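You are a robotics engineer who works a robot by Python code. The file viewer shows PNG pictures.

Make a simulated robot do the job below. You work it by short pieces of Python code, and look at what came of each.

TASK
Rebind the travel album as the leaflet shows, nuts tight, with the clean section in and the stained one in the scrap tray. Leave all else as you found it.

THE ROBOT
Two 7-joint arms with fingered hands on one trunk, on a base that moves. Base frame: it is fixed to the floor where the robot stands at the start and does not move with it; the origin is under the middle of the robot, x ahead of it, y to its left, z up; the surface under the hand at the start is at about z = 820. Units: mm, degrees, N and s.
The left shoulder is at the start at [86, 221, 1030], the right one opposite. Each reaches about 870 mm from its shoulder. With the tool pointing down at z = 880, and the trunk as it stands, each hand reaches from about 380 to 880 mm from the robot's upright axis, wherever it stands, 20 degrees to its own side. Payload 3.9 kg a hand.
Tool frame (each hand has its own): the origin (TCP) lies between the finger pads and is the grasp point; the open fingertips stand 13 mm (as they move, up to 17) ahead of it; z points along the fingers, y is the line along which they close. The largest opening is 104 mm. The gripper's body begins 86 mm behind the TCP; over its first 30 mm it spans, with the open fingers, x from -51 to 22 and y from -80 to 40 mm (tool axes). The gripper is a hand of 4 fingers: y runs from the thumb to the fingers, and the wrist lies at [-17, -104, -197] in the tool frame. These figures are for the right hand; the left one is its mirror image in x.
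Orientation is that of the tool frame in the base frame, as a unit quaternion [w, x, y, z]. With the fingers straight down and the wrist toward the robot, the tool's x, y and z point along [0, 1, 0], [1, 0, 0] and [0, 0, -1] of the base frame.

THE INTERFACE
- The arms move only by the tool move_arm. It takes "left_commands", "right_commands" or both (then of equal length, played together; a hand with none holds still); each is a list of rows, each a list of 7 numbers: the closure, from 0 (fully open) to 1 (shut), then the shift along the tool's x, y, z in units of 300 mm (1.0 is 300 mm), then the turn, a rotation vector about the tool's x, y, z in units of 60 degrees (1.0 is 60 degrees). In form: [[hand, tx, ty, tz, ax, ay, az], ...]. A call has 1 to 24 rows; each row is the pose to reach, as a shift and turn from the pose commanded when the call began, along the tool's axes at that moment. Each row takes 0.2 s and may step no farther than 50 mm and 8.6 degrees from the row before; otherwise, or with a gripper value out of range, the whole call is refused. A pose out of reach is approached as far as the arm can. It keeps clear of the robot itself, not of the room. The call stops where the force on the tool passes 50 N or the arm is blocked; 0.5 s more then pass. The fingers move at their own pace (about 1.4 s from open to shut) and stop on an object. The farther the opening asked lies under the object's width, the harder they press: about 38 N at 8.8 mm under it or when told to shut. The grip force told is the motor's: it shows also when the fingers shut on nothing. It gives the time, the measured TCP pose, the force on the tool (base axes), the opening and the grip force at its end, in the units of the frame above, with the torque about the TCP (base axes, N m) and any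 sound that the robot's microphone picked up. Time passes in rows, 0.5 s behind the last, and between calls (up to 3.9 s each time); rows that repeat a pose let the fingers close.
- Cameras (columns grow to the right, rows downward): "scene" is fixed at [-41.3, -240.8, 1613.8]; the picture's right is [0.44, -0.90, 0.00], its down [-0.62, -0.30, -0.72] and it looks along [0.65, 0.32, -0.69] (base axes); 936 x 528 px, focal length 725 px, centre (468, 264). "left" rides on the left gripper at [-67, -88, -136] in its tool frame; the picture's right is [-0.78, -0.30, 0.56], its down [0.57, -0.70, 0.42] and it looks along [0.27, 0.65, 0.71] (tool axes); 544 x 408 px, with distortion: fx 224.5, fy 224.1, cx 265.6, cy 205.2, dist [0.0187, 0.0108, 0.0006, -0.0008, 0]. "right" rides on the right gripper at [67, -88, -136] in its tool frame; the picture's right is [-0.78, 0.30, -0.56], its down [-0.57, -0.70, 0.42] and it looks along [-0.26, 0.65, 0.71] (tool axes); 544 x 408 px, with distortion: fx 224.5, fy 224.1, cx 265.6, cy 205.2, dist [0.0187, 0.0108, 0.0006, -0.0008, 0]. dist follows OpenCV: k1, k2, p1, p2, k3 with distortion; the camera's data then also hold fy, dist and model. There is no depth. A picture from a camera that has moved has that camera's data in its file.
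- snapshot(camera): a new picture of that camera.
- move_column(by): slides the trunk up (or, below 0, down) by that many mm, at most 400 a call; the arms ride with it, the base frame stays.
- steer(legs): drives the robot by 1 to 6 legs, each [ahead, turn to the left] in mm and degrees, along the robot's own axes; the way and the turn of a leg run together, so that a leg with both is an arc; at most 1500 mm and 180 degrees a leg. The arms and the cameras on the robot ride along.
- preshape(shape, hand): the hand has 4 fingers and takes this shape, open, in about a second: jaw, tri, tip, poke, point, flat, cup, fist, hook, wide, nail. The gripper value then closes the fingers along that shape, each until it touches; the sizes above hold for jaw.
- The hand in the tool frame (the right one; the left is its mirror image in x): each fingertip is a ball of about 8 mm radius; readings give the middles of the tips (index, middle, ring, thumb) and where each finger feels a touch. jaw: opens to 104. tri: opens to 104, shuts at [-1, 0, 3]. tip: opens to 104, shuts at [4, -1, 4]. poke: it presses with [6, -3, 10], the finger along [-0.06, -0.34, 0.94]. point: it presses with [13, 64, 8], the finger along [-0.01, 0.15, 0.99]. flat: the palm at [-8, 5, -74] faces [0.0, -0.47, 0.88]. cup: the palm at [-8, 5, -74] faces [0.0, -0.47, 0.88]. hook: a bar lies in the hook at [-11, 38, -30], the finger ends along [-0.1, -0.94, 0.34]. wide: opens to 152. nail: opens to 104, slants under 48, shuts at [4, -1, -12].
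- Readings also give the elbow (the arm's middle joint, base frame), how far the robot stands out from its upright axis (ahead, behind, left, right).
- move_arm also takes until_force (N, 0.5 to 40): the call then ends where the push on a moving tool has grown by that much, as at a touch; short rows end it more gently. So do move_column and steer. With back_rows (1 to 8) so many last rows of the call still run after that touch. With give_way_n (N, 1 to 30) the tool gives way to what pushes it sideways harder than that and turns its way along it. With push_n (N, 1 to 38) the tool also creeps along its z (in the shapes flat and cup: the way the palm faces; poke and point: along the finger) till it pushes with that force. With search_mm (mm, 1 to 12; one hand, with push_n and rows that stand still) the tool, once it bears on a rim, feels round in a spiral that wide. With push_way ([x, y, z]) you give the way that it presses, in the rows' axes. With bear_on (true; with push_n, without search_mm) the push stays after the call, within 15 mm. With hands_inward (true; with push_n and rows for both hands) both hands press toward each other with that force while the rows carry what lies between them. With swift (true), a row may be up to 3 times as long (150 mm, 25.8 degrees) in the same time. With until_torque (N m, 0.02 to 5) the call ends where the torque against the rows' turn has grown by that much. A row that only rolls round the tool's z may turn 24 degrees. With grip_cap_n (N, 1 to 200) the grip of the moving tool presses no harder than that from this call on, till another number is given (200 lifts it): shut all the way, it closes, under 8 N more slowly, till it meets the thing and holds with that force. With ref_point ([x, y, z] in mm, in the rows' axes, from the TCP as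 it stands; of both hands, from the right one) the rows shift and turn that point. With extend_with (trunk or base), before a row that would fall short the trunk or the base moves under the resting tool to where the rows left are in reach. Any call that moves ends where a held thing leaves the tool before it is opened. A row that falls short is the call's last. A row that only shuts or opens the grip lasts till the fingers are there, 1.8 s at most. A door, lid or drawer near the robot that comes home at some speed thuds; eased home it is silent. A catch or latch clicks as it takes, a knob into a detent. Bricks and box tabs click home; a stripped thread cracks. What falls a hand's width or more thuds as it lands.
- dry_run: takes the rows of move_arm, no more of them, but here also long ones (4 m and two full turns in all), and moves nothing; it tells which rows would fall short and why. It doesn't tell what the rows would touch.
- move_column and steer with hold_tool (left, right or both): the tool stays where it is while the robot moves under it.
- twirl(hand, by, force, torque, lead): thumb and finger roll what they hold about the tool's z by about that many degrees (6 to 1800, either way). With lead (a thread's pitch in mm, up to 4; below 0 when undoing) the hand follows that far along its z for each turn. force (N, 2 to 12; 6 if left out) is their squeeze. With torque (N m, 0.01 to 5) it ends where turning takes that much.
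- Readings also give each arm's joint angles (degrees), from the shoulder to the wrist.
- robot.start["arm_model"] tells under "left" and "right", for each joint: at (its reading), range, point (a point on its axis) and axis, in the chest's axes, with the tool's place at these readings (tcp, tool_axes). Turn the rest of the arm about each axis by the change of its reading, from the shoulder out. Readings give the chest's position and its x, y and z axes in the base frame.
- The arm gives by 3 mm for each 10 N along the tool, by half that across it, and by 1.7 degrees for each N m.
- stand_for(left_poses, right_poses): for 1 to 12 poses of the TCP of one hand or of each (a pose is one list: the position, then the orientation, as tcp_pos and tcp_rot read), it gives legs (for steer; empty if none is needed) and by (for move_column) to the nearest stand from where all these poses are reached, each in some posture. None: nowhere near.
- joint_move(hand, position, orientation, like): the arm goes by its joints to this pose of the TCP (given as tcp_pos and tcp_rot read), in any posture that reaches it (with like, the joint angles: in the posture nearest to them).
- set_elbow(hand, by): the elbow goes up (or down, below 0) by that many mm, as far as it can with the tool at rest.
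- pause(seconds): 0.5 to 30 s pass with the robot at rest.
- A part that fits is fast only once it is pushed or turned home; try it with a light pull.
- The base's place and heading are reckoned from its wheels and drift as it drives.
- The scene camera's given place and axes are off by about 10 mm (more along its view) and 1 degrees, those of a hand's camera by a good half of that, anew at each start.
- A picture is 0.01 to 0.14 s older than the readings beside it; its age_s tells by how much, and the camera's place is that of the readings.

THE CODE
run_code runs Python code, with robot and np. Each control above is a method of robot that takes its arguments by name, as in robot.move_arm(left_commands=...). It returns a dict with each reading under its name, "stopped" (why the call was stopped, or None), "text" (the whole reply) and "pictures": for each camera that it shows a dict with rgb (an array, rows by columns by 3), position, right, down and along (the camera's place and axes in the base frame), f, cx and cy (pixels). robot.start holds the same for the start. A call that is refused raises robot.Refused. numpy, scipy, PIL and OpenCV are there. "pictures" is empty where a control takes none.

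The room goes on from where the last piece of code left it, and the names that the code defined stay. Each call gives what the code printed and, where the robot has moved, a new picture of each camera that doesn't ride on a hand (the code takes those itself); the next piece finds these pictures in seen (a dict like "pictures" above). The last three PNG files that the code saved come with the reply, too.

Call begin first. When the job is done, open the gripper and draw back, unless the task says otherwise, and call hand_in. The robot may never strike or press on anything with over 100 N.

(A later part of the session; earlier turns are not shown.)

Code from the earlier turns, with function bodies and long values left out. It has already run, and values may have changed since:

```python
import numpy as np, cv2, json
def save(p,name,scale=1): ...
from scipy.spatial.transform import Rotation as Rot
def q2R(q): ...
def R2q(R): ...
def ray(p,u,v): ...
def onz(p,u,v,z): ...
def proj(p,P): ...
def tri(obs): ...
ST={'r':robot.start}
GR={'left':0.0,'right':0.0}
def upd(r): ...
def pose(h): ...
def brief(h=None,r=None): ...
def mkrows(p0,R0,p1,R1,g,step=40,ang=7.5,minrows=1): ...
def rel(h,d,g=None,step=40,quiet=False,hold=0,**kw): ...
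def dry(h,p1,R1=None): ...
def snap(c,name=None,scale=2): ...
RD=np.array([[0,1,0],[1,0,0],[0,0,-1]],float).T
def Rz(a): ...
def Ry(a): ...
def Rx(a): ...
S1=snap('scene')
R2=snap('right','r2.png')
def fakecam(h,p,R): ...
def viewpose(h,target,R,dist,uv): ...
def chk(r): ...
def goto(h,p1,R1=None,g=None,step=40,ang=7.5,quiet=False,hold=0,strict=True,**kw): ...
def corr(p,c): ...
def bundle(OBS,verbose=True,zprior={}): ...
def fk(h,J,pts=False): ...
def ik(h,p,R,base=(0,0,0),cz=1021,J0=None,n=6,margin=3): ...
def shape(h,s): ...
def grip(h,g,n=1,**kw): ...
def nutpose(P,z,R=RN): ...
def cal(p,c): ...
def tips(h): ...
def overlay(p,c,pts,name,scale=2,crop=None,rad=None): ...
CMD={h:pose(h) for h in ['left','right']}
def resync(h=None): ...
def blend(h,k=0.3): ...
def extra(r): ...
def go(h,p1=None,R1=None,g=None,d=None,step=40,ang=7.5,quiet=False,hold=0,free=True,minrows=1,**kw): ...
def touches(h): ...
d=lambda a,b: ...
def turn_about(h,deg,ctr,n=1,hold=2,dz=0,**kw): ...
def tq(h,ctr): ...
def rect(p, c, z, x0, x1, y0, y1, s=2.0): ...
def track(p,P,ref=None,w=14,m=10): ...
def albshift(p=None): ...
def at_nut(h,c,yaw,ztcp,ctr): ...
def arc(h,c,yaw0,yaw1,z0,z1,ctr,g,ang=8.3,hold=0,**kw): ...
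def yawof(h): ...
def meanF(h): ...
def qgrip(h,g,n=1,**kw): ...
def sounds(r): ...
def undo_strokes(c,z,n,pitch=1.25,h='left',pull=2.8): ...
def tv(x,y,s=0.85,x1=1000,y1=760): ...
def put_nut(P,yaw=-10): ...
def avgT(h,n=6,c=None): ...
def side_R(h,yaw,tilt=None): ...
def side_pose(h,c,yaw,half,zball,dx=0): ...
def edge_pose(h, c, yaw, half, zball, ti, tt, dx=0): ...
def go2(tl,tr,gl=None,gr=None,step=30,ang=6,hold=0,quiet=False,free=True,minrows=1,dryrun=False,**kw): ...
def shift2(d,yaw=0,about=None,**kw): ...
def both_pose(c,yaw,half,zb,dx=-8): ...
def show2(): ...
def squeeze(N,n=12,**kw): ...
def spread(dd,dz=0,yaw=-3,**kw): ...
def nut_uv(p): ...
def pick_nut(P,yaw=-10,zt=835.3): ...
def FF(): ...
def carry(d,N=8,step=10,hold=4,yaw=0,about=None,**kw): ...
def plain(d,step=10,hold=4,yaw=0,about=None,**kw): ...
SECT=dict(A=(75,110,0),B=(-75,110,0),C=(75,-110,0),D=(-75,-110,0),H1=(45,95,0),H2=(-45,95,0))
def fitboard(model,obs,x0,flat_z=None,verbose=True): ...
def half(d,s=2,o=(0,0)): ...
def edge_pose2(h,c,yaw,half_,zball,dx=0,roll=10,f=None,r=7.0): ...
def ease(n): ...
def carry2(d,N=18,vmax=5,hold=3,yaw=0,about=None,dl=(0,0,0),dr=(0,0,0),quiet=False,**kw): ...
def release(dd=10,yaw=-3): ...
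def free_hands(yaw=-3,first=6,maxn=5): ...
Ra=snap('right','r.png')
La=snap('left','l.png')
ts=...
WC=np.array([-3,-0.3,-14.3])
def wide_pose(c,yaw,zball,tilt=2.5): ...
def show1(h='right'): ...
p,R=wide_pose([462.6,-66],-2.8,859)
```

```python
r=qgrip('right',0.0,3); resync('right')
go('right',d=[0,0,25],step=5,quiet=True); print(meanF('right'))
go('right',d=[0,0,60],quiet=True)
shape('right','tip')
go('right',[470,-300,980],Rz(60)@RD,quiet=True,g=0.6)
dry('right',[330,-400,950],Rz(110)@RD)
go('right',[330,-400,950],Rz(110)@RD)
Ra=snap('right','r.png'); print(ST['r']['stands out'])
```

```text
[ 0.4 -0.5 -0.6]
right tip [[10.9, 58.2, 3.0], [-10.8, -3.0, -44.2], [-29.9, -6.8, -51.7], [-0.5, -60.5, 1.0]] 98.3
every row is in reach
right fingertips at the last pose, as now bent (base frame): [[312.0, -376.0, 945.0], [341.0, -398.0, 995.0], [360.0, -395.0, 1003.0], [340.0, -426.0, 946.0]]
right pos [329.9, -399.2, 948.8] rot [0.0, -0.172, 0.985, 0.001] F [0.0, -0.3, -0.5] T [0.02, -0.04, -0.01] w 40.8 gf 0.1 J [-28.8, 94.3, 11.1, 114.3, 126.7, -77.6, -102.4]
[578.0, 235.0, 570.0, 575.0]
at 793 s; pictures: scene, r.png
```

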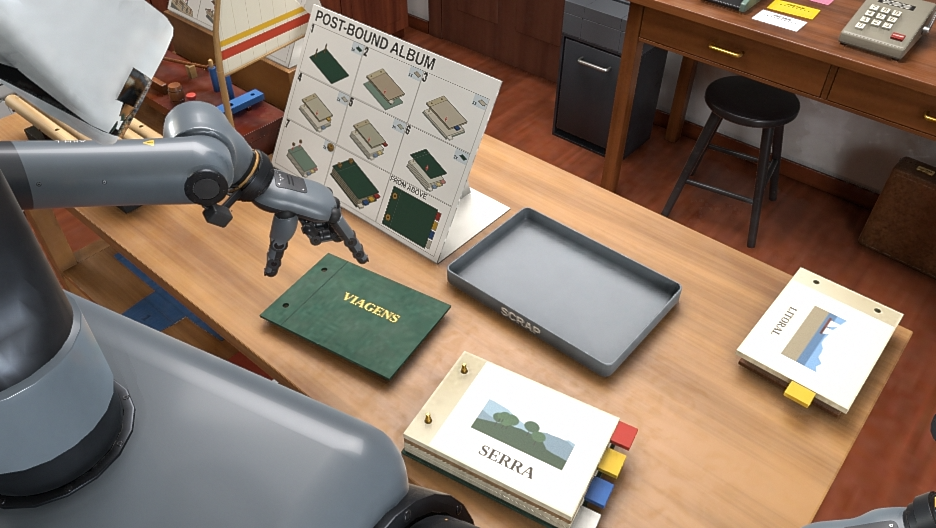

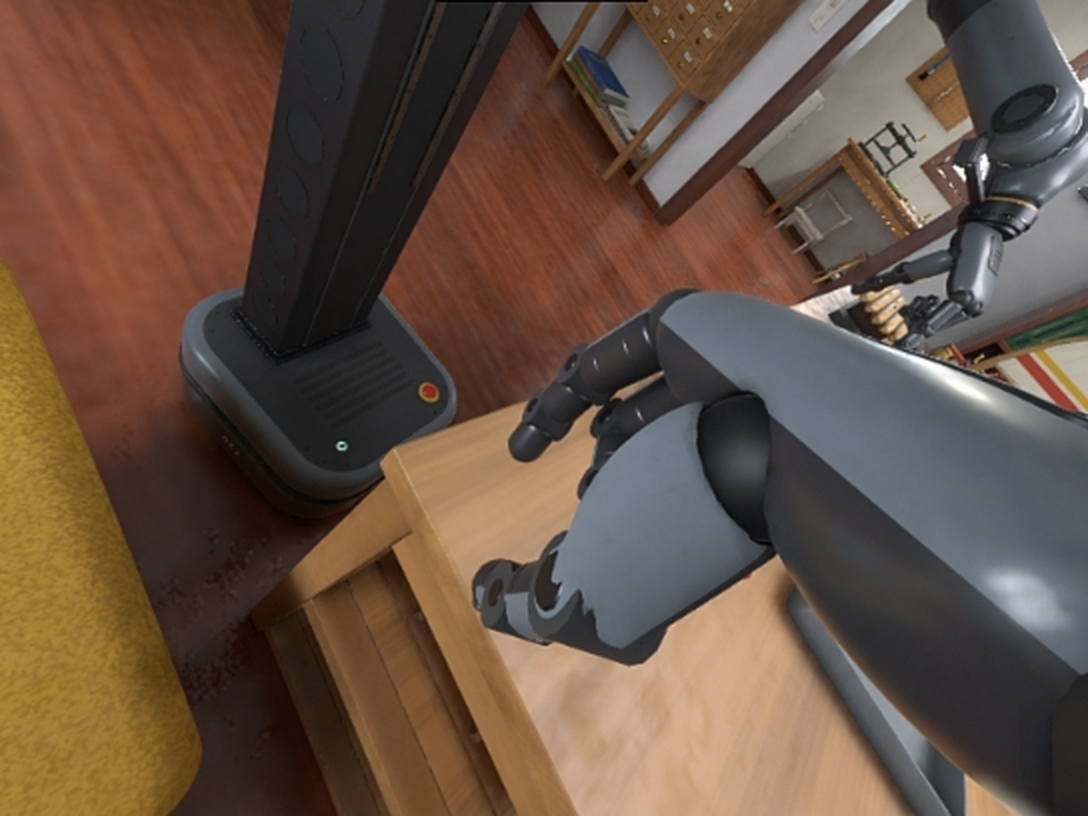

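```python
E,res=tri([(cal(R2,'right'),16,173.5),(cal(Ra,'right'),214.5,196)]); print(E,res)
q=cal(Ra,'right')
for uv in [(456,400),(440,368),(330,497),(290,475),(183,345),(205,298),(380,292)]: print(uv,onz(q,uv[0]/2,uv[1]/2,E[2]-25))
for uv in [(396,448),(528,402),(578,814)]: print('table',onz(q,uv[0]/2,uv[1]/2,820.4))
fL=[[-11.3,58.3,2.9],0,0,[0,-59.7,1.3]]; fR=[[11.3,58.3,2.9],0,0,[0,-59.7,1.3]]
def reach2(c,yaw,half_,zb,base,cz,roll=10,dx=0):
    out=[]
    for h,f in (('left',fL),('right',fR)):
        p,R=edge_pose2(h,c,yaw,half_,zb,dx=dx,roll=roll,f=f); out.append(ik(h,p,R,base=base,cz=cz,n=3))
    print(c,yaw,base,cz,out)
reach2([745,-25],-13,110,835,(0,0,0),1180)
reach2([560,-325],-8,110,830,(0,0,0),1220)
reach2([560,-325],-8,110,830,(0,0,-20),1220)
reach2([390,-335],-13,110,830,(0,0,-20),1260)
reach2([462,-65],-3,110,860,(0,0,-20),1260)
reach2([802,-391],-15,75,850,(70,-25,-25),1100,roll=20,dx=-30)
```

```text
[143.5 110.5 256.5] [3. 3.]
(456, 400) [192.1 172.6 231.5]
(440, 368) [106.  197.6 231.5]
(330, 497) [ 208.8 -191.8  231.5]
(290, 475) [ 136.4 -219.   231.5]
(183, 345) [-155.5 -211.8  231.5]
(205, 298) [-230.2 -128.5  231.5]
(380, 292) [-127.7  205.4  231.5]
table [ 269.3 -354.8  820.4]
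table [ 300.8 -235.6  820.4]
table [ 494.2 -411.2  820.4]
[745, -25] -13 (0, 0, 0) 1180 [(np.float64(0.0), array([ 61.,  26., -59.,  53.,  54., -45.,  36.])), (np.float64(0.0), array([ 50.,  38., -58.,  79.,  30., -61.,  78.]))]
[560, -325] -8 (0, 0, 0) 1220 [(np.float64(0.0), array([ 64.,   4., -84.,  68.,  26., -61.,  95.])), (np.float64(0.0), array([  0.,  75., -25., 102.,  47., -35.,  50.]))]
[560, -325] -8 (0, 0, -20) 1220 [(np.float64(0.0), array([ 43.,  27., -66.,  90.,  13., -73.,  94.])), (np.float64(0.0), array([ 28.,  41., -33.,  86.,  42., -52.,  28.]))]
[390, -335] -13 (0, 0, -20) 1260 [(np.float64(0.0), array([ 25.,  20., -70., 101.,  -7., -81.,  95.])), (np.float64(0.0), array([  3.,  73., -42., 114.,  27., -32.,  62.]))]
[462, -65] -3 (0, 0, -20) 1260 [(np.float64(0.0), array([ -7.,  60., -43., 132.,  -3., -67.,  93.])), (np.float64(0.0), array([ 20.,  36., -56., 114.,  10., -64.,  62.]))]
[802, -391] -15 (70, -25, -25) 1100 [(np.float64(0.0), array([ 67.,  33., -64.,  68.,  46., -55.,  78.])), (np.float64(0.0), array([ 69.,  28., -51.,  46.,  70., -50.,  28.]))]
at 793 s; pictures: none, as the robot has not moved
```

```python
go('right',[520,-340,1080],Rz(40)@RD,quiet=True)
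go('left',[490,280,1100],Rz(-45)@RD,quiet=True)
r=upd(robot.move_column(by=-120)); resync(); print(r['chest position']); brief()
print(ik('right',[665,-375,856],Rz(-105)@RD,cz=1140),ik('right',[665,-375,856],Rz(75)@RD,cz=1140),ik('right',[560,-450,835],Rz(-8)@RD,cz=1140))
go('right',[660,-400,930],Rz(20)@RD,g=0.0)
R11=snap('right','r11.png')
go('right',[680,-380,930],Rz(-45)@RD)
R12=snap('right','r12.png')
dry('right',[665,-375,920],Rz(-105)@RD)
```

```text
[-0.1, -0.7, 1142.3]
left pos [488.3, 280.1, 979.7] rot [-0.002, 0.924, 0.382, 0.001] F [-0.5, 0.5, 0.3] T [0.0, -0.02, -0.03] w 99.6 gf 0.0 J [26.6, 108.9, -24.9, 129.2, 112.4, -43.2, -11.1]
right pos [519.7, -337.9, 961.2] rot [-0.001, 0.422, 0.906, 0.001] F [0.1, -0.6, -0.1] T [0.02, 0.03, -0.02] w 40.8 gf 0.1 J [10.9, 99.6, -10.9, 118.2, 107.1, -48.9, -14.2]
(np.float64(0.0), array([  61.,   43.,  -59.,   61.,   46., -108.,  129.])) (np.float64(0.0), array([ 59.,  51., -40.,  43., 103., -84., -79.])) (np.float64(0.0), array([  4.,  79., -19., 108.,  51., -49.,  42.]))
right pos [660.1, -400.5, 928.9] rot [-0.002, 0.574, 0.819, -0.001] F [0.5, 0.1, 0.6] T [0.0, -0.01, 0.0] w 94.4 gf 0.1 J [39.5, 71.7, -31.4, 87.8, 79.9, -59.5, -1.5]
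right pos [681.5, -380.1, 929.8] rot [0.001, 0.924, 0.382, 0.002] F [0.0, 0.9, 0.1] T [0.01, 0.02, 0.02] w 94.8 gf 0.0 J [47.4, 59.7, -42.1, 89.4, 37.7, -86.0, 77.3]
every row is in reach
right fingertips at the last pose, as now bent (base frame): [[661.0, -433.0, 916.0], [654.0, -370.0, 966.0], [637.0, -361.0, 974.0], [679.0, -318.0, 918.0]]
at 803 s; pictures: scene, r11.png, r12.png
```

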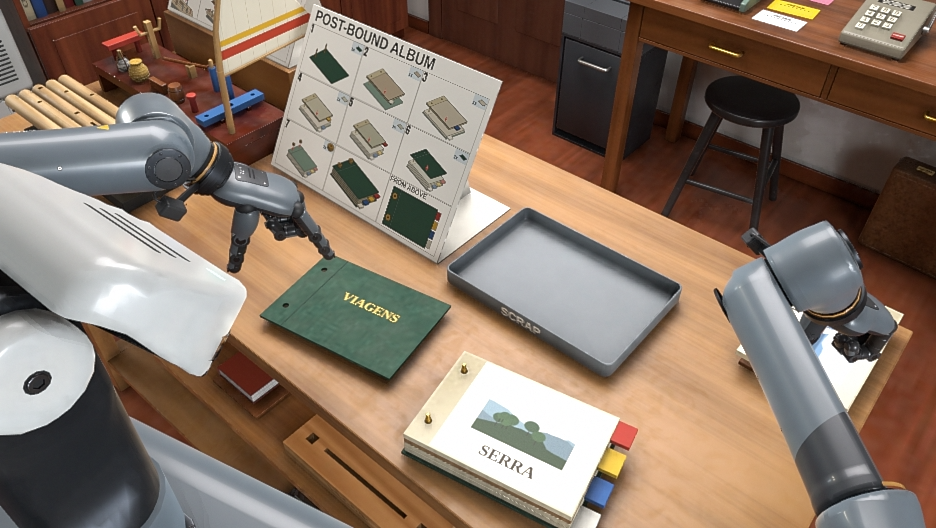

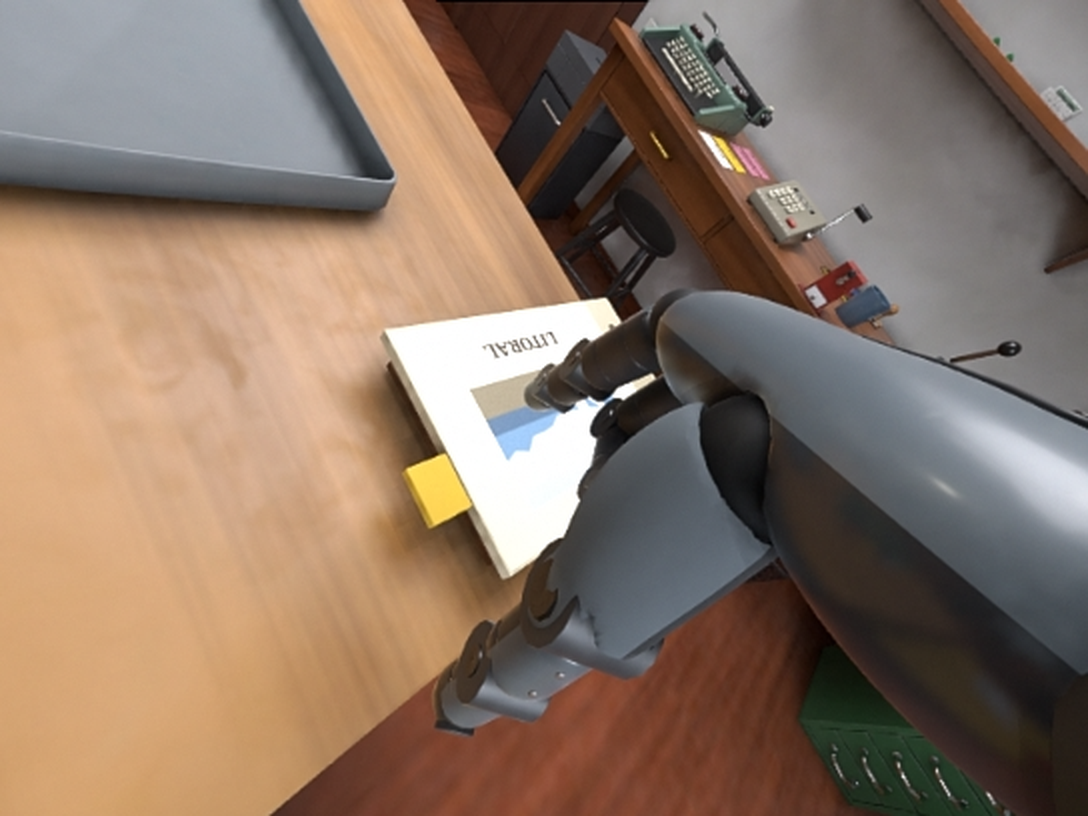

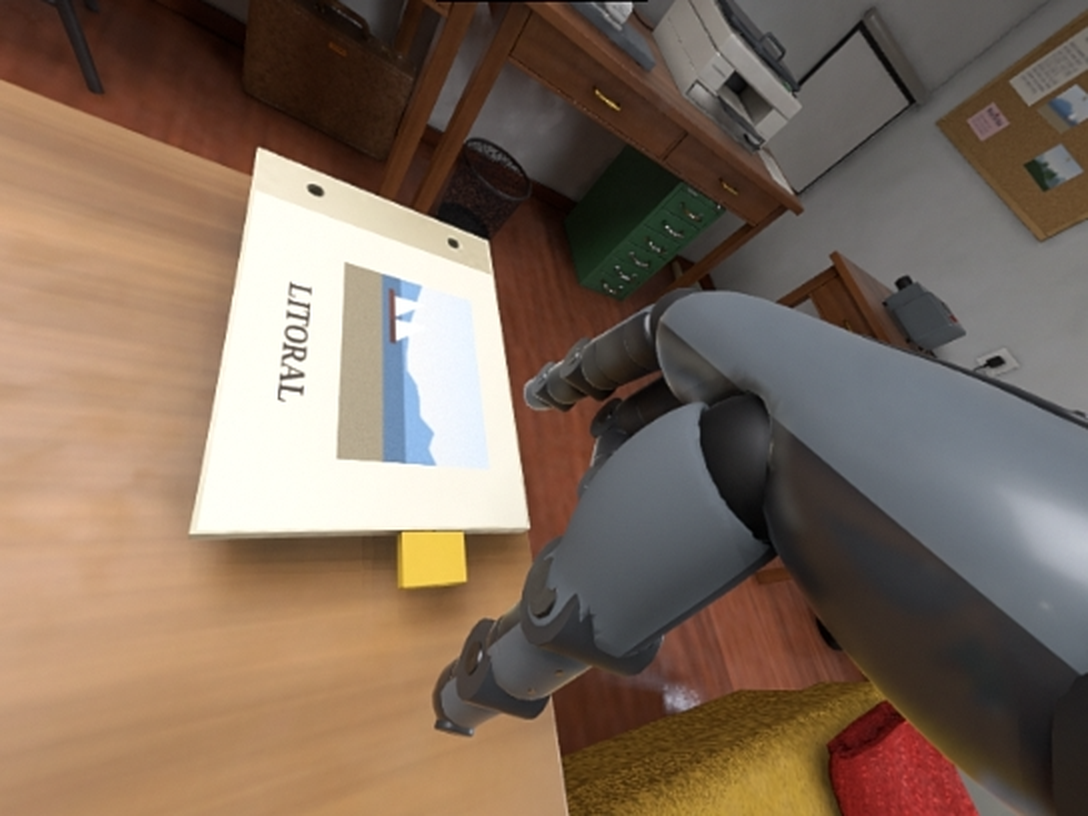

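```python
Rk,tk=fitboard(SECT,[(R12,'right',half(dict(B=(259,148),A=(489,239),C=(528,528),D=(195,528),H2=(315,190),H1=(453,243)))),(R11,'right',half(dict(D=(386,329),C=(508,574),B=(606,298)))),(S1,'scene',dict(B=(803,268),A=(903.7,314),C=(847.5,409.5),D=(737,350),H2=(815.5,283),H1=(877.4,310.5)))],[802,-391,855,-105])
for nm,(a,b) in dict(t1=((401,532),(445,453)),t2=((464,533),(471,506)),t3=((466,581),(432,524)),t4=((402,585),(406,468))).items():
    P,res=tri([(cal(R12,'right'),a[0]/2,a[1]/2),(cal(R11,'right'),b[0]/2,b[1]/2)]); print(nm,P,res,Rk.T@(P-tk), Rk.T@(onz(cal(R12,'right'),a[0]/2,a[1]/2,tk[2]-1)-tk))
yk=np.degrees(np.arctan2(Rk[1,0],Rk[0,0])); print(yk)
```

```text
pose [ 805.43 -390.27  854.29 -104.7    -0.01    0.14] res [ 0.7  1.3 -0.9  1.6 -0.3 -1.  -0.1  1.1  0.7  0.3 -0.  -0.1 -0.4  1.1
  0.3 -0.2 -0.2  0.2 -1.2 -1.2 -0.6 -0.  -0.7 -0.7  0.2 -1.   1.6 -2.1
  0.8 -0.9]
t1 [ 696.7 -364.9  853.8] [0.6 0.6] [   3.1 -111.7   -0.5] [   2.9 -112.    -1. ]
t2 [ 687.1 -395.4  855.4] [0.6 0.6] [  35.  -113.1    1.2] [  35.7 -113.1   -0.9]
t3 [ 664.9 -388.7  854.7] [0.1 0.1] [  34.2 -136.3    0.4] [  34.8 -136.3   -0.9]
t4 [ 673.7 -358.8  853.8] [0.3 0.3] [   3.  -135.4   -0.5] [   3.  -135.6   -1. ]
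-104.70385243657556
at 803 s; pictures: none, as the robot has not moved
```

```python
ctrR=np.array([4.5,-0.5,3.7])
TABP=Rk@np.array([19,-124.5,0])+tk; print(TABP)
p,R=at_nut('right',TABP,-110,905,ctrR)
dry('right',p,R)
go('right',p,R,g=0.45)
go('right',[p[0],p[1],872],R,quiet=True,step=10)
go('right',[p[0],p[1],853.5],R,step=3,until_force=3); show1()
Ra=snap('right','r.png')
```

```text
[ 680.2 -377.   854.3]
every row is in reach
right fingertips at the last pose, as now bent (base frame): [[668.0, -432.0, 901.0], [666.0, -370.0, 951.0], [649.0, -360.0, 959.0], [695.0, -321.0, 903.0]]
right pos [676.4, -376.8, 905.0] rot [0.001, 0.985, -0.172, 0.0] F [-0.7, -0.2, 0.6] T [0.02, 0.05, 0.04] w 56.4 gf 0.1 J [63.1, 34.9, -44.4, 50.6, 32.5, -115.1, 122.7]
right pos [674.8, -376.8, 851.9] rot [0.001, 0.985, -0.172, -0.001] F [0.1, -0.4, 0.3] T [0.01, 0.03, -0.01] w 56.4 gf 0.1 J [60.8, 32.4, -47.2, 46.2, 33.1, -109.1, 124.7]
[[ 672.3 -413.   847.9]
 [ 666.  -369.3  896.7]
 [ 649.  -360.2  905. ]
 [ 687.5 -342.3  849.2]] F [ 0.1 -0.4  0.3] T [0.01, 0.03, -0.01] w 56.4 0.1
touch []
at 811 s; pictures: scene, r.png
```

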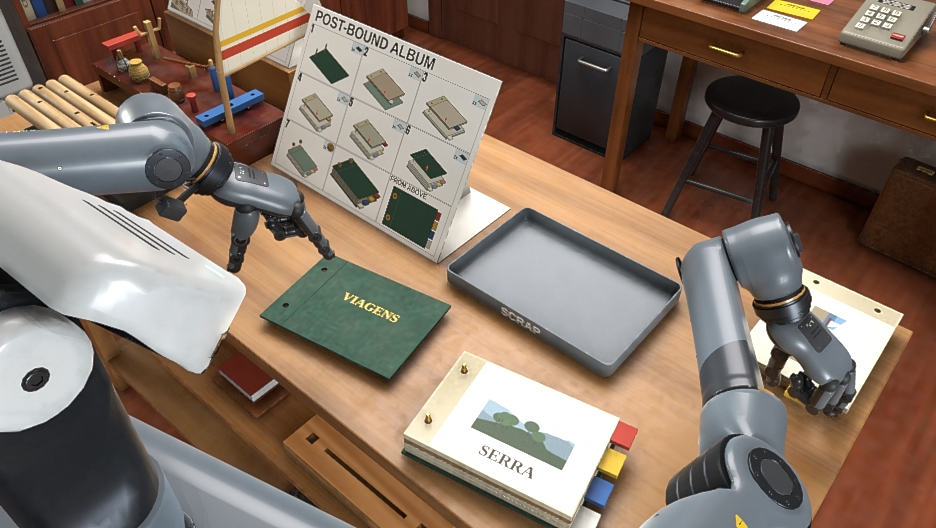

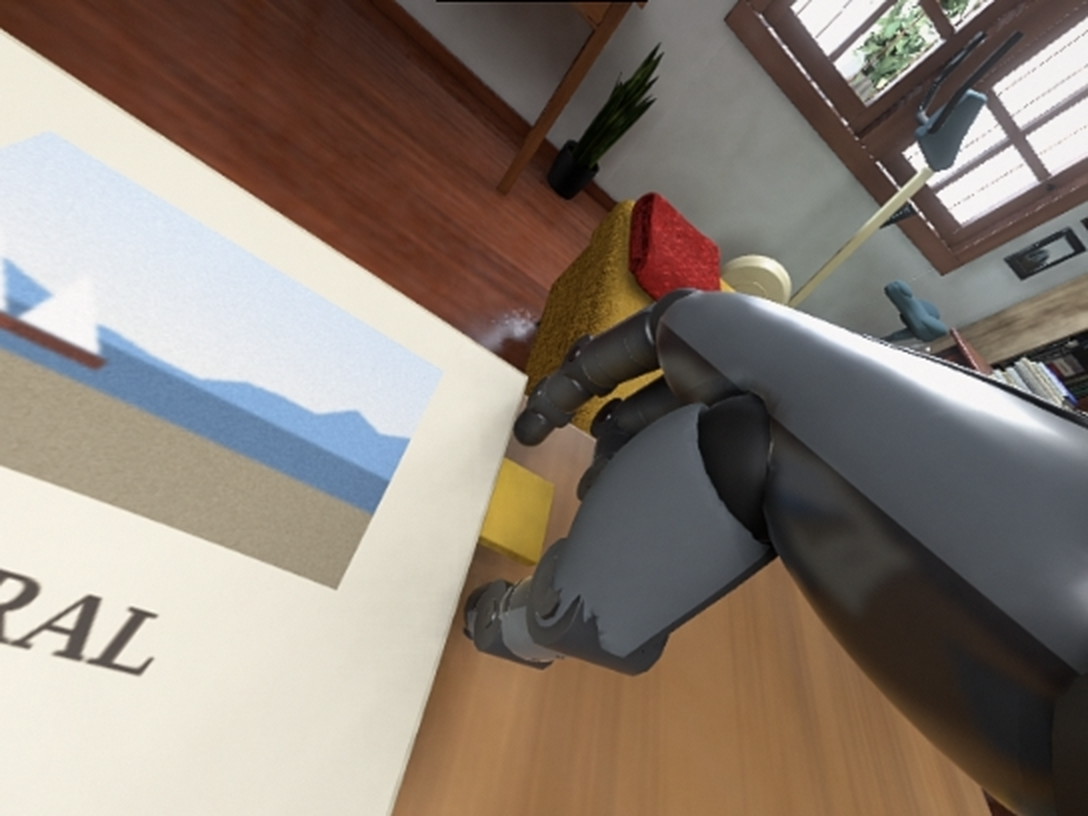

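```python
go('right',d=[0,0,1.5],quiet=True)
qgrip('right',1.0,1,grip_cap_n=6); qgrip('right',1.0,3); show1()
qgrip('right',1.0,6,grip_cap_n=200); show1()
Ra=snap('right')
for i in range(3):
    go('right',d=[0,0,3],step=1,free=False,hold=6,quiet=True); print(ST['r']['right_tcp_pos'],meanF('right'),ST['r']['right_wrist_torque'],ST['r']['right_grip_width'],ST['r']['right_grip_force'])
Rb=snap('right')
save(np.hstack([Ra['rgb'],Rb['rgb']]),'o.png')
save(snap('scene')['rgb'][240:450,700:936],'s.png',4)
```

```text
[[ 677.2 -396.6  850.2]
 [ 665.7 -370.3  912. ]
 [ 649.7 -360.7  917.3]
 [ 684.5 -352.5  852. ]] F [ 0.1 -0.5  0.1] T [-0.04, 0.02, -0.03] w 26.6 6.4
touch [array([ 679.3, -391.5,  850.5]), None, None, array([ 682.2, -359. ,  851.4])]
[[ 676.6 -395.5  848.4]
 [ 664.7 -371.3  910.2]
 [ 648.3 -363.7  916.3]
 [ 675.2 -355.4  849.3]] F [-0.1 -0.3 -0. ] T [-0.04, -0.05, 0.0] w 18.5 38.6
touch [array([ 677.5, -392.4,  849. ]), None, None, array([ 676. , -360. ,  849.8])]
[674.6, -376.7, 856.7] [ 0.   0.3 -0.9] [-0.05, 0.02, 0.06] 20.4 38.1
[675.0, -377.8, 859.8] [ 0.7 -0.1 -0.8] [-0.06, 0.04, -0.08] 20.2 38.0
[675.7, -376.5, 862.4] [-0.3 -0.2 -0.8] [-0.01, 0.06, -0.11] 20.2 37.8
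at 822 s; pictures: scene, o.png, s.png
```

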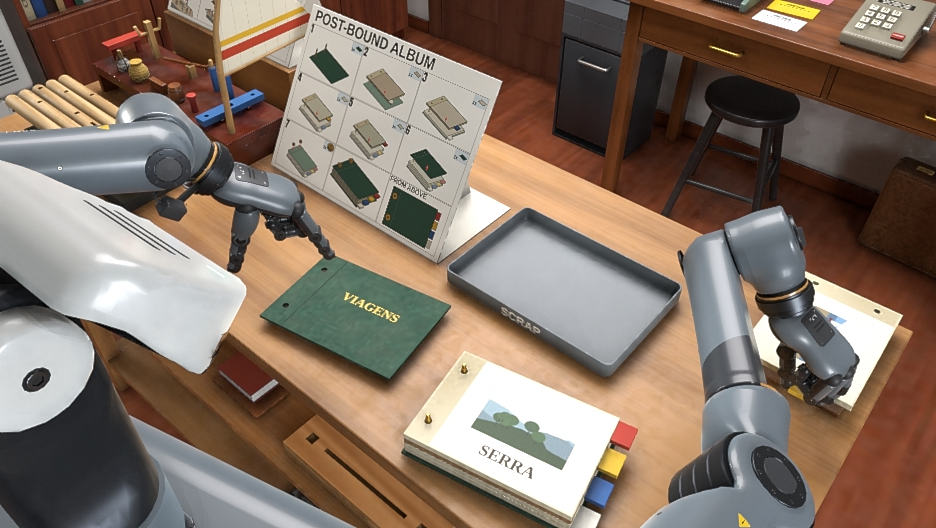

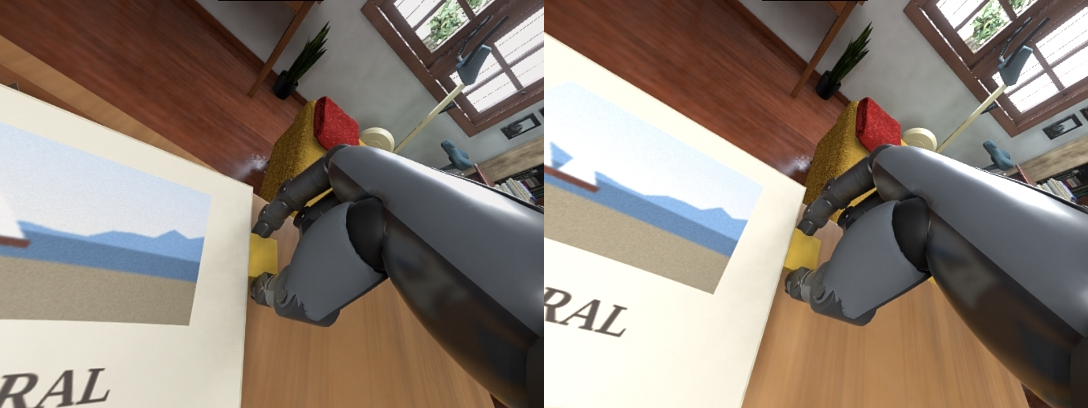

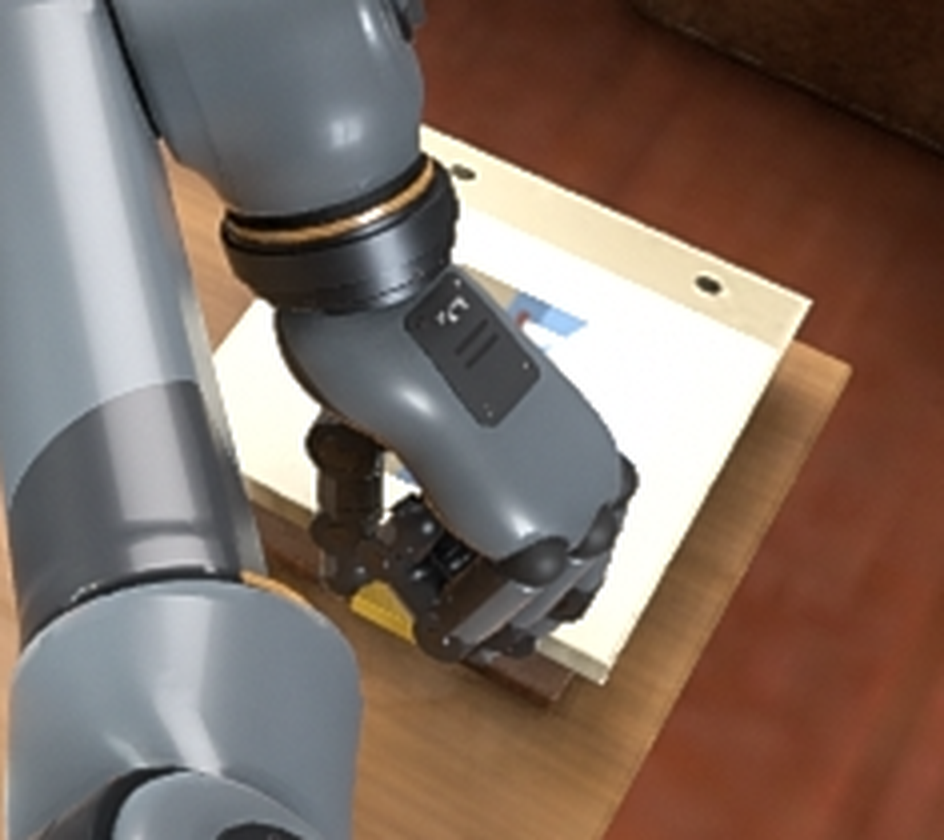

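```python
go('right',d=[0,0,-7.5],step=1.5,free=False,hold=3,quiet=True); show1()
pics=[snap('right')]
qgrip('right',1.0,5,grip_cap_n=12); print(ST['r']['right_fingertips'],ST['r']['right_grip_force']); pics.append(snap('right'))
upd(robot.pause(seconds=2)); print(ST['r']['right_fingertips'],ST['r']['right_grip_force']); pics.append(snap('right'))
save(np.hstack([p['rgb'][:,:400] for p in pics]),'o.png')
```

```text
[[ 676.1 -397.7  852.9]
 [ 664.9 -370.2  913.9]
 [ 648.5 -362.6  919.9]
 [ 682.4 -356.9  854.1]] F [-0.5 -0.3 -0.7] T [-0.08, -0.01, -0.12] w 20.2 38.5
touch [array([ 676.7, -393.7,  852. ]), None, None, array([ 680.8, -362. ,  854.6])]
[[8.4, 16.9, 4.1], [-10.4, -2.7, -57.7], [-29.5, -4.2, -63.8], [1.6, -24.9, 2.9]] 12.6
[[8.2, 16.5, 5.4], [-10.4, -2.7, -57.7], [-29.5, -4.2, -63.8], [1.6, -24.9, 2.9]] 11.9
at 827 s; pictures: scene, o.png
```

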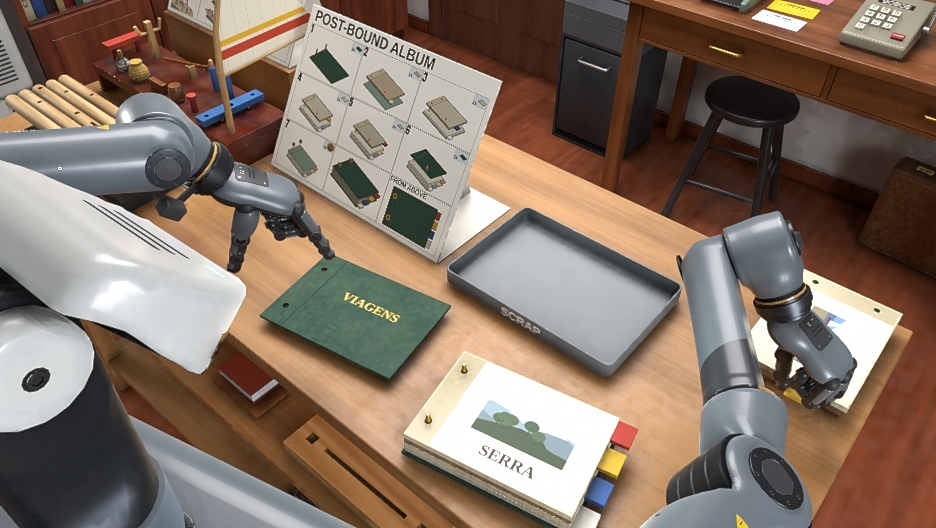

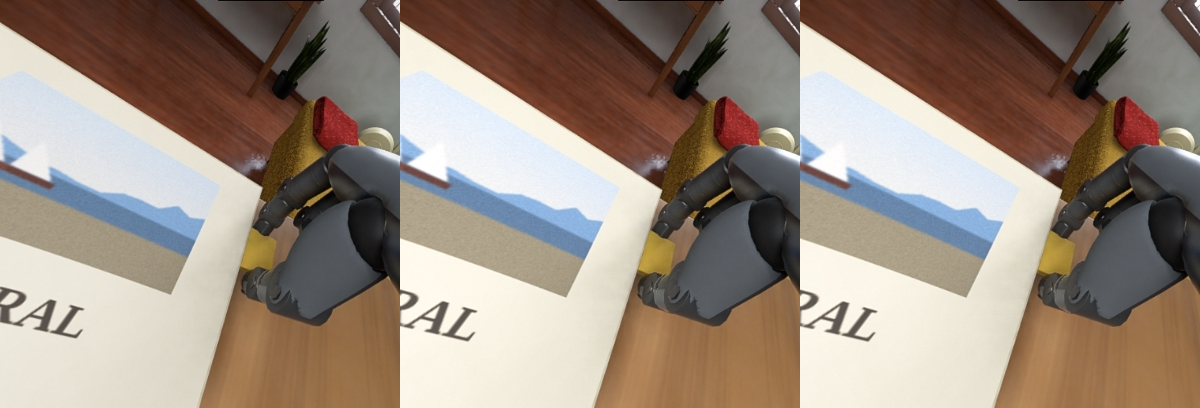

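```python
def drypath(h,poses):
    p0,R0=CMD[h]; rows=[]; a=(p0,R0)
    for p,R in poses:
        n=6
        for i in range(1,n+1):
            pp=a[0]+(p-a[0])*i/n; RR=a[1]@Rot.from_rotvec(Rot.from_matrix(a[1].T@R).as_rotvec()*i/n).as_matrix()
            rows.append([0.0]+list(map(float,R0.T@(pp-p0)/300))+list(map(float,Rot.from_matrix(R0.T@RR).as_rotvec(degrees=True)/60)))
        a=(p,R)
    r=robot.dry_run(**{h+'_commands':rows}); print(r['text'].split('fingertips at')[0]); return r
for c,yw in [([385,-330],-15),([385,-335],-25),([575,-330],-15),([590,-335],-25)]:
    a=edge_pose2('left',[500,-65],-3,110,900,f=fL); b=edge_pose2('left',c,yw,110,900,f=fL); e=edge_pose2('left',c,yw,110,831,f=fL)
    print(c,yw,e[0]); drypath('left',[a,b,e])
    for cz in (1180,1260): print(cz,ik('left',*e,cz=cz,n=3),ik('right',*edge_pose2('right',c,yw,110,831,f=fR),cz=cz,n=3))
```

```text
[385, -330] -15 [ 417.  -211.3  832.1]
every row is in reach
left 
1180 (np.float64(0.0), array([ 59.,  11., -87., 101.,  19., -80., 103.])) (np.float64(0.0), array([  64.,  126., -126.,  123.,  -41.,   -9.,  152.]))
1260 (np.float64(0.0), array([ 41.,   6., -84.,  89.,   3., -73.,  94.])) (np.float64(0.0), array([-43., 103., -21., 109., -47., -15., 162.]))
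[385, -335] -25 [ 437.1 -223.6  832.1]
every row is in reach
left 
1180 (np.float64(0.0), array([ 62.,  12., -86.,  98.,  23., -70.,  93.])) (np.float64(0.0), array([  45.,  126., -112.,  130.,  -34.,  -20.,  155.]))
1260 (np.float64(0.0), array([ 47.,   7., -85.,  86.,  10., -64.,  86.])) (np.float64(0.0), array([ -9., 110., -62., 117., -39., -28., 167.]))
[575, -330] -15 [ 607.  -211.3  832.1]
left hand would fall short: row 12, 13, 14, 15, 16, 17, 18 (row 12: the arm would meet the other arm; short by 9.0 mm and 0.0 degrees; another posture of the arm reaches the last pose; with extend_with the robot looks for a place from which the rows are in reach)
left 
1180 (np.float64(0.0), array([ 71.,   6., -83.,  66.,  36., -56.,  85.])) (np.float64(0.0), array([ -0.,  82., -25., 108.,  44., -38.,  65.]))
1260 (np.float64(0.0), array([ 65.,  -2., -87.,  50.,  32., -46.,  85.])) (np.float64(0.0), array([ -1.,  65., -24.,  97.,  35., -38.,  56.]))
[590, -335] -25 [ 642.1 -223.6  832.1]
left hand would fall short: row 12, 13, 14, 15, 16, 17, 18 (row 12: the arm would meet the other arm; short by 37.0 mm and 3.0 degrees; the last pose is in reach with the trunk moved by 50.0 mm; with extend_with the robot looks for a place from which the rows are in reach)
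left 
1180 (np.float64(0.0), array([ 76.,   0., -85.,  50.,  51., -43.,  66.])) (np.float64(0.0), array([ -1.,  81., -25., 110.,  35., -45.,  79.]))
1260 (np.float64(0.6), array([  77.,  -17., -114.,   22.,   83.,  -26.,   58.])) (np.float64(0.0), array([ -2.,  65., -26.,  99.,  25., -43.,  74.]))
at 827 s; pictures: scene
```

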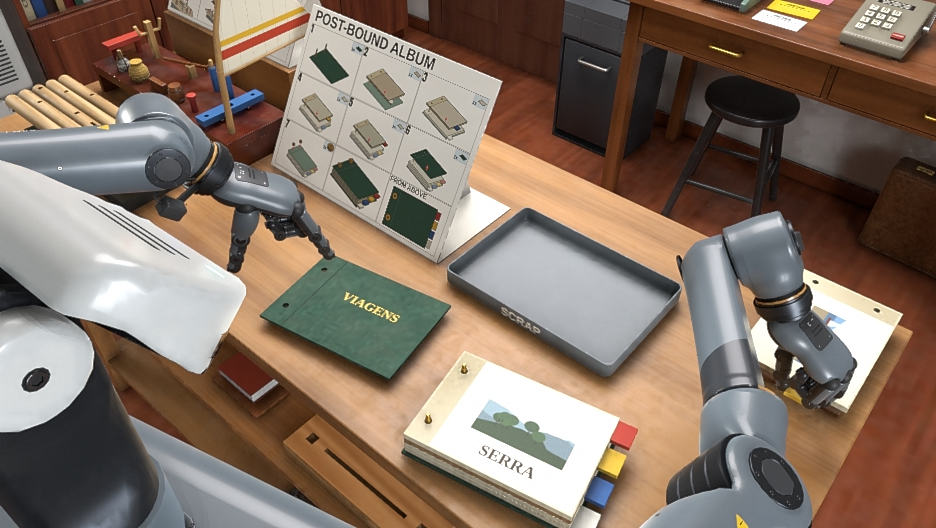

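```python
for c,yw in [([395,-335],-5),([395,-335],8),([410,-335],-5),([575,-330],-5)]:
  for cz in (1220,1300):
    print(c,yw,cz,ik('left',*edge_pose2('left',c,yw,110,831,f=fL),cz=cz,n=2,J0=[40,10,-80,90,5,-75,95]),ik('right',*edge_pose2('right',c,yw,110,831,f=fR,roll=5),cz=cz,n=2,J0=[-10,70,-25,115,40,-40,50]))
```

```text
[395, -335] -5 1220 (np.float64(0.0), array([ 48.,   4., -86.,  94.,   8., -86., 106.])) (np.float64(0.0), array([-39.,  50.,  11., 124.,  39., -46.,  25.]))
[395, -335] -5 1300 (np.float64(0.0), array([ 35.,  -0., -85.,  79.,  -5., -75., 102.])) (np.float64(0.0), array([-30.,  83., -26., 106.,  -7., -14.,  96.]))
[395, -335] 8 1220 (np.float64(0.0), array([ 49.,  -1., -90.,  92.,  10., -97., 121.])) (np.float64(0.0), array([-32.,  54.,  11., 118.,  55., -47.,   6.]))
[395, -335] 8 1300 (np.float64(0.0), array([ 30.,  -6., -86.,  77., -10., -86., 112.])) (np.float64(0.0), array([-19.,  84., -33., 103.,  20.,  -8.,  63.]))
[410, -335] -5 1220 (np.float64(0.0), array([ 50.,   5., -86.,  92.,  10., -84., 106.])) (np.float64(0.0), array([-35.,  49.,  10., 122.,  39., -49.,  24.]))
[410, -335] -5 1300 (np.float64(0.0), array([ 38.,   0., -86.,  78.,  -1., -74., 103.])) (np.float64(0.0), array([-25.,  83., -30., 105.,  -3., -15.,  94.]))
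[575, -330] -5 1220 (np.float64(0.0), array([ 61.,   0., -79.,  63.,  23., -63.,  93.])) (np.float64(0.0), array([  6.,  71., -27.,  98.,  46., -39.,  44.]))
[575, -330] -5 1300 (np.float64(0.0), array([ 60.,  -7., -90.,  45.,  25., -50.,  99.])) (np.float64(0.0), array([ 10.,  64., -38.,  86.,  39., -30.,  46.]))
at 827 s; pictures: none, as the robot has not moved
```

```python
aK=Rk@np.array([0,1.,0]); aK[2]=0; print(aK)
resync('right')
P0,RK0=CMD['right']; print(P0)
go('right',P0-aK*105+[0,0,0.5],RK0,step=6,free=False,hold=3,quiet=True); print(meanF('right'),ST['r']['right_grip_width'])
go('right',P0-aK*190+[0,0,-14],RK0,step=5,free=False,hold=3,quiet=True); print(meanF('right'),ST['r']['right_grip_width']); brief('right')
snap('right','r.png')
```

```text
[ 1.  -0.3  0. ]
[ 674.8 -377.1  856.3]
[ 0.3 -0.3 -0.1] 21.8
[ 0.3  0.  -1.1] 22.1
right pos [491.6, -329.1, 842.0] rot [0.001, 0.985, -0.174, 0.001] F [-0.2, -0.2, -1.7] T [0.02, 0.03, 0.03] w 22.1 gf 12.1 J [54.5, 69.3, -68.9, 114.3, 68.4, -113.1, 166.2]
at 836 s; pictures: scene, r.png
```

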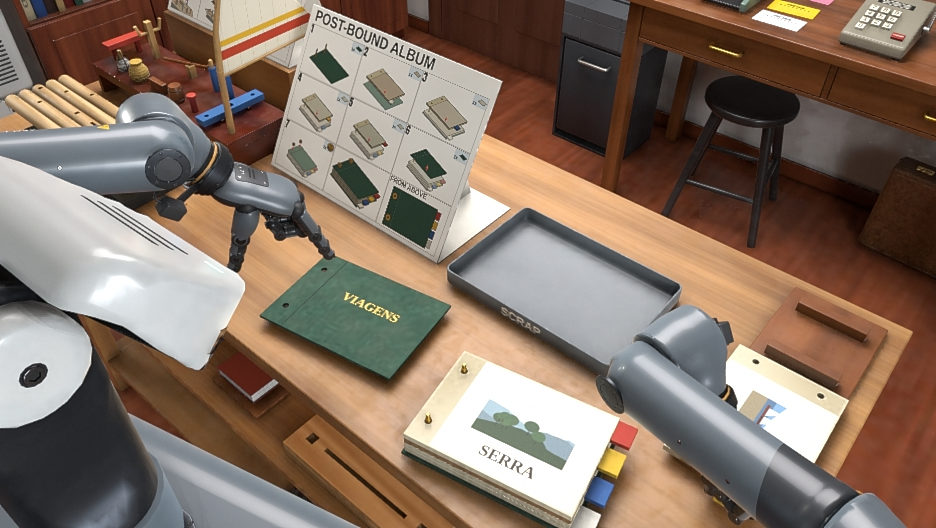

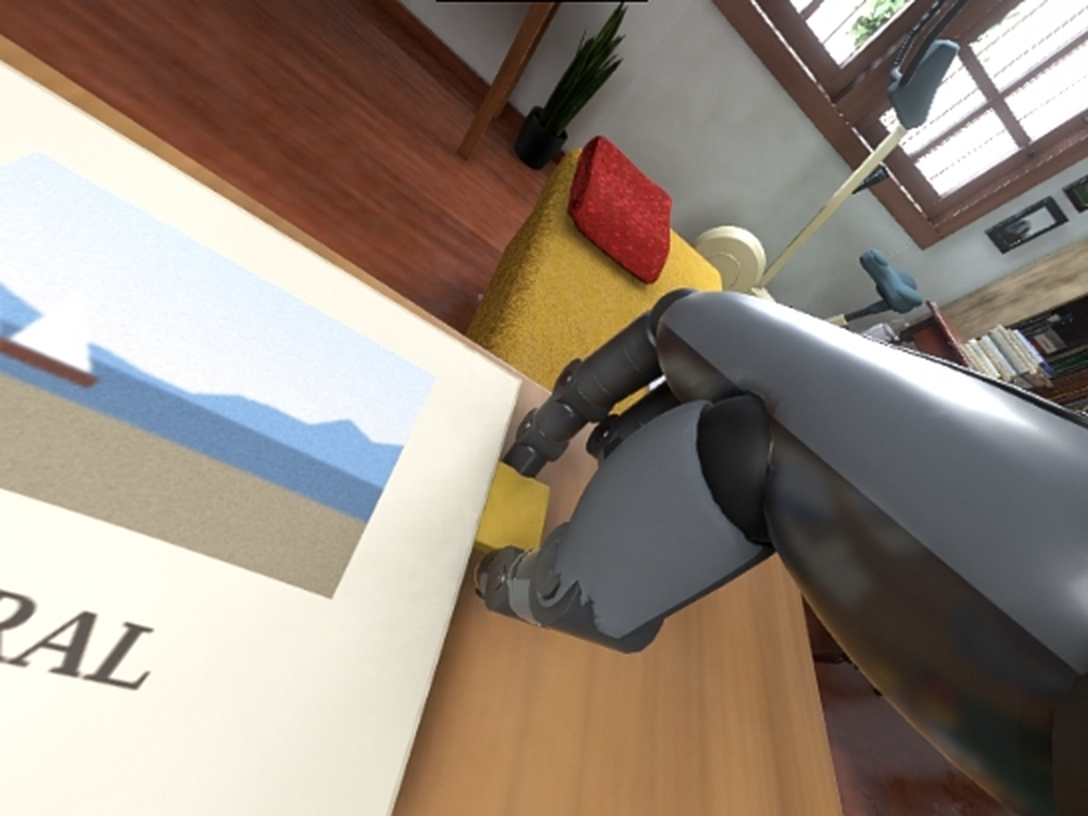

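```python
Sa=snap('scene'); save(Sa['rgb'][260:500,680:936],'s.png',4)
q=cal(Sa,'scene')
for z in (830,840):
    print(z,onz(q,740,344,z),onz(q,849,401,z))
print(onz(q,796,288,830),onz(q,887,331,830))
```

```text
830 [ 753.3 -292.9  830. ] [ 717.1 -442.2  830. ]
840 [ 743.4 -292.3  840. ] [ 707.6 -439.7  840. ]
[ 907.5 -347.7  830. ] [ 874.4 -479.3  830. ]
at 836 s; pictures: s.png
```

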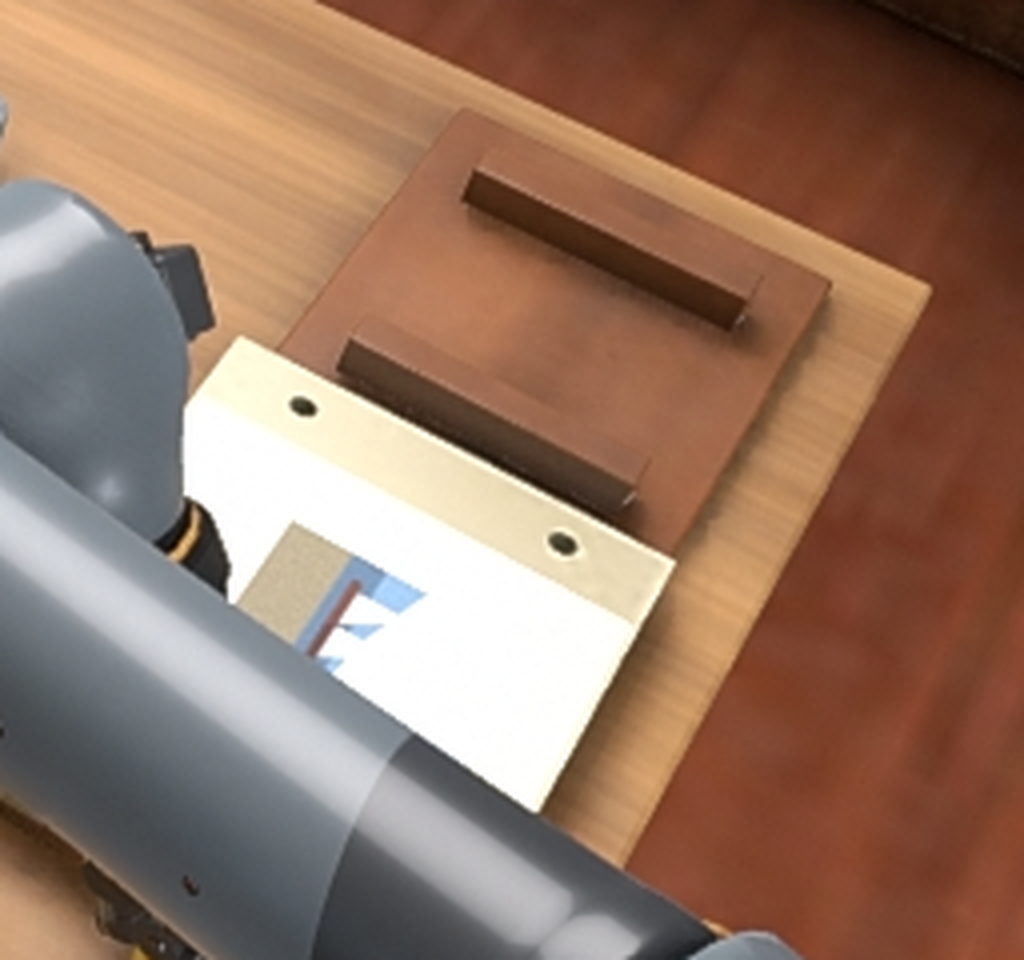

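```python
def drag_rows(h,c0,c1,dyaw,dz,step=7,ang=3.5):
    p0,R0=CMD[h]; c0=np.array([c0[0],c0[1],p0[2]]); c1=np.array([c1[0],c1[1],p0[2]+dz])
    n=int(max(np.ceil(np.linalg.norm(c1-c0)/step),np.ceil(abs(dyaw)/ang))); rows=[]
    for i in range(1,n+1):
        s=i/n; p=c0+(c1-c0)*s+Rz(dyaw*s)@(p0-c0); R=Rz(dyaw*s)@R0
        rows.append([float(GR[h])]+list(map(float,R0.T@(p-p0)/300))+list(map(float,Rot.from_matrix(R0.T@R).as_rotvec(degrees=True)/60)))
    return rows,(p,R)
def drag(h,c0,c1,dyaw,dz=0,**kw):
    rows,T=drag_rows(h,c0,c1,dyaw,dz,**kw)
    t=robot.dry_run(**{h+'_commands':rows})['text']
    if 'every row is in reach' not in t: print(t); raise RuntimeError('not in reach')
    r=upd(robot.move_arm(**{h+'_commands':rows+[rows[-1]]*2}))
    if chk(r): resync(h); extra(r); raise RuntimeError('stopped')
    CMD[h]=T; brief(h); print(meanF(h),sounds(r)); return r
drag('right',[619,-338],[578,-328],8,-2,step=4)
drag('right',[578,-328],[563,-330],25,-1)
Sa=snap('scene'); save(Sa['rgb'][260:528,600:936],'s.png',3); snap('right','r.png')
```

```text
right pos [450.5, -336.8, 839.7] rot [-0.002, 0.994, -0.106, 0.001] F [0.6, 0.6, -1.0] T [-0.02, 0.04, -0.05] w 21.9 gf 12.1 J [51.9, 78.2, -71.1, 126.7, 64.7, -108.8, 163.6]
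[ 0.2  0.1 -0.9] []
right pos [451.0, -392.5, 839.6] rot [-0.001, 0.994, 0.112, -0.002] F [-0.2, 0.6, -1.6] T [-0.02, 0.01, -0.09] w 21.9 gf 11.6 J [46.5, 93.2, -74.1, 132.5, 47.9, -90.1, 138.0]
[ 0.5 -0.6 -0.8] []
at 840 s; pictures: scene, s.png, r.png
```

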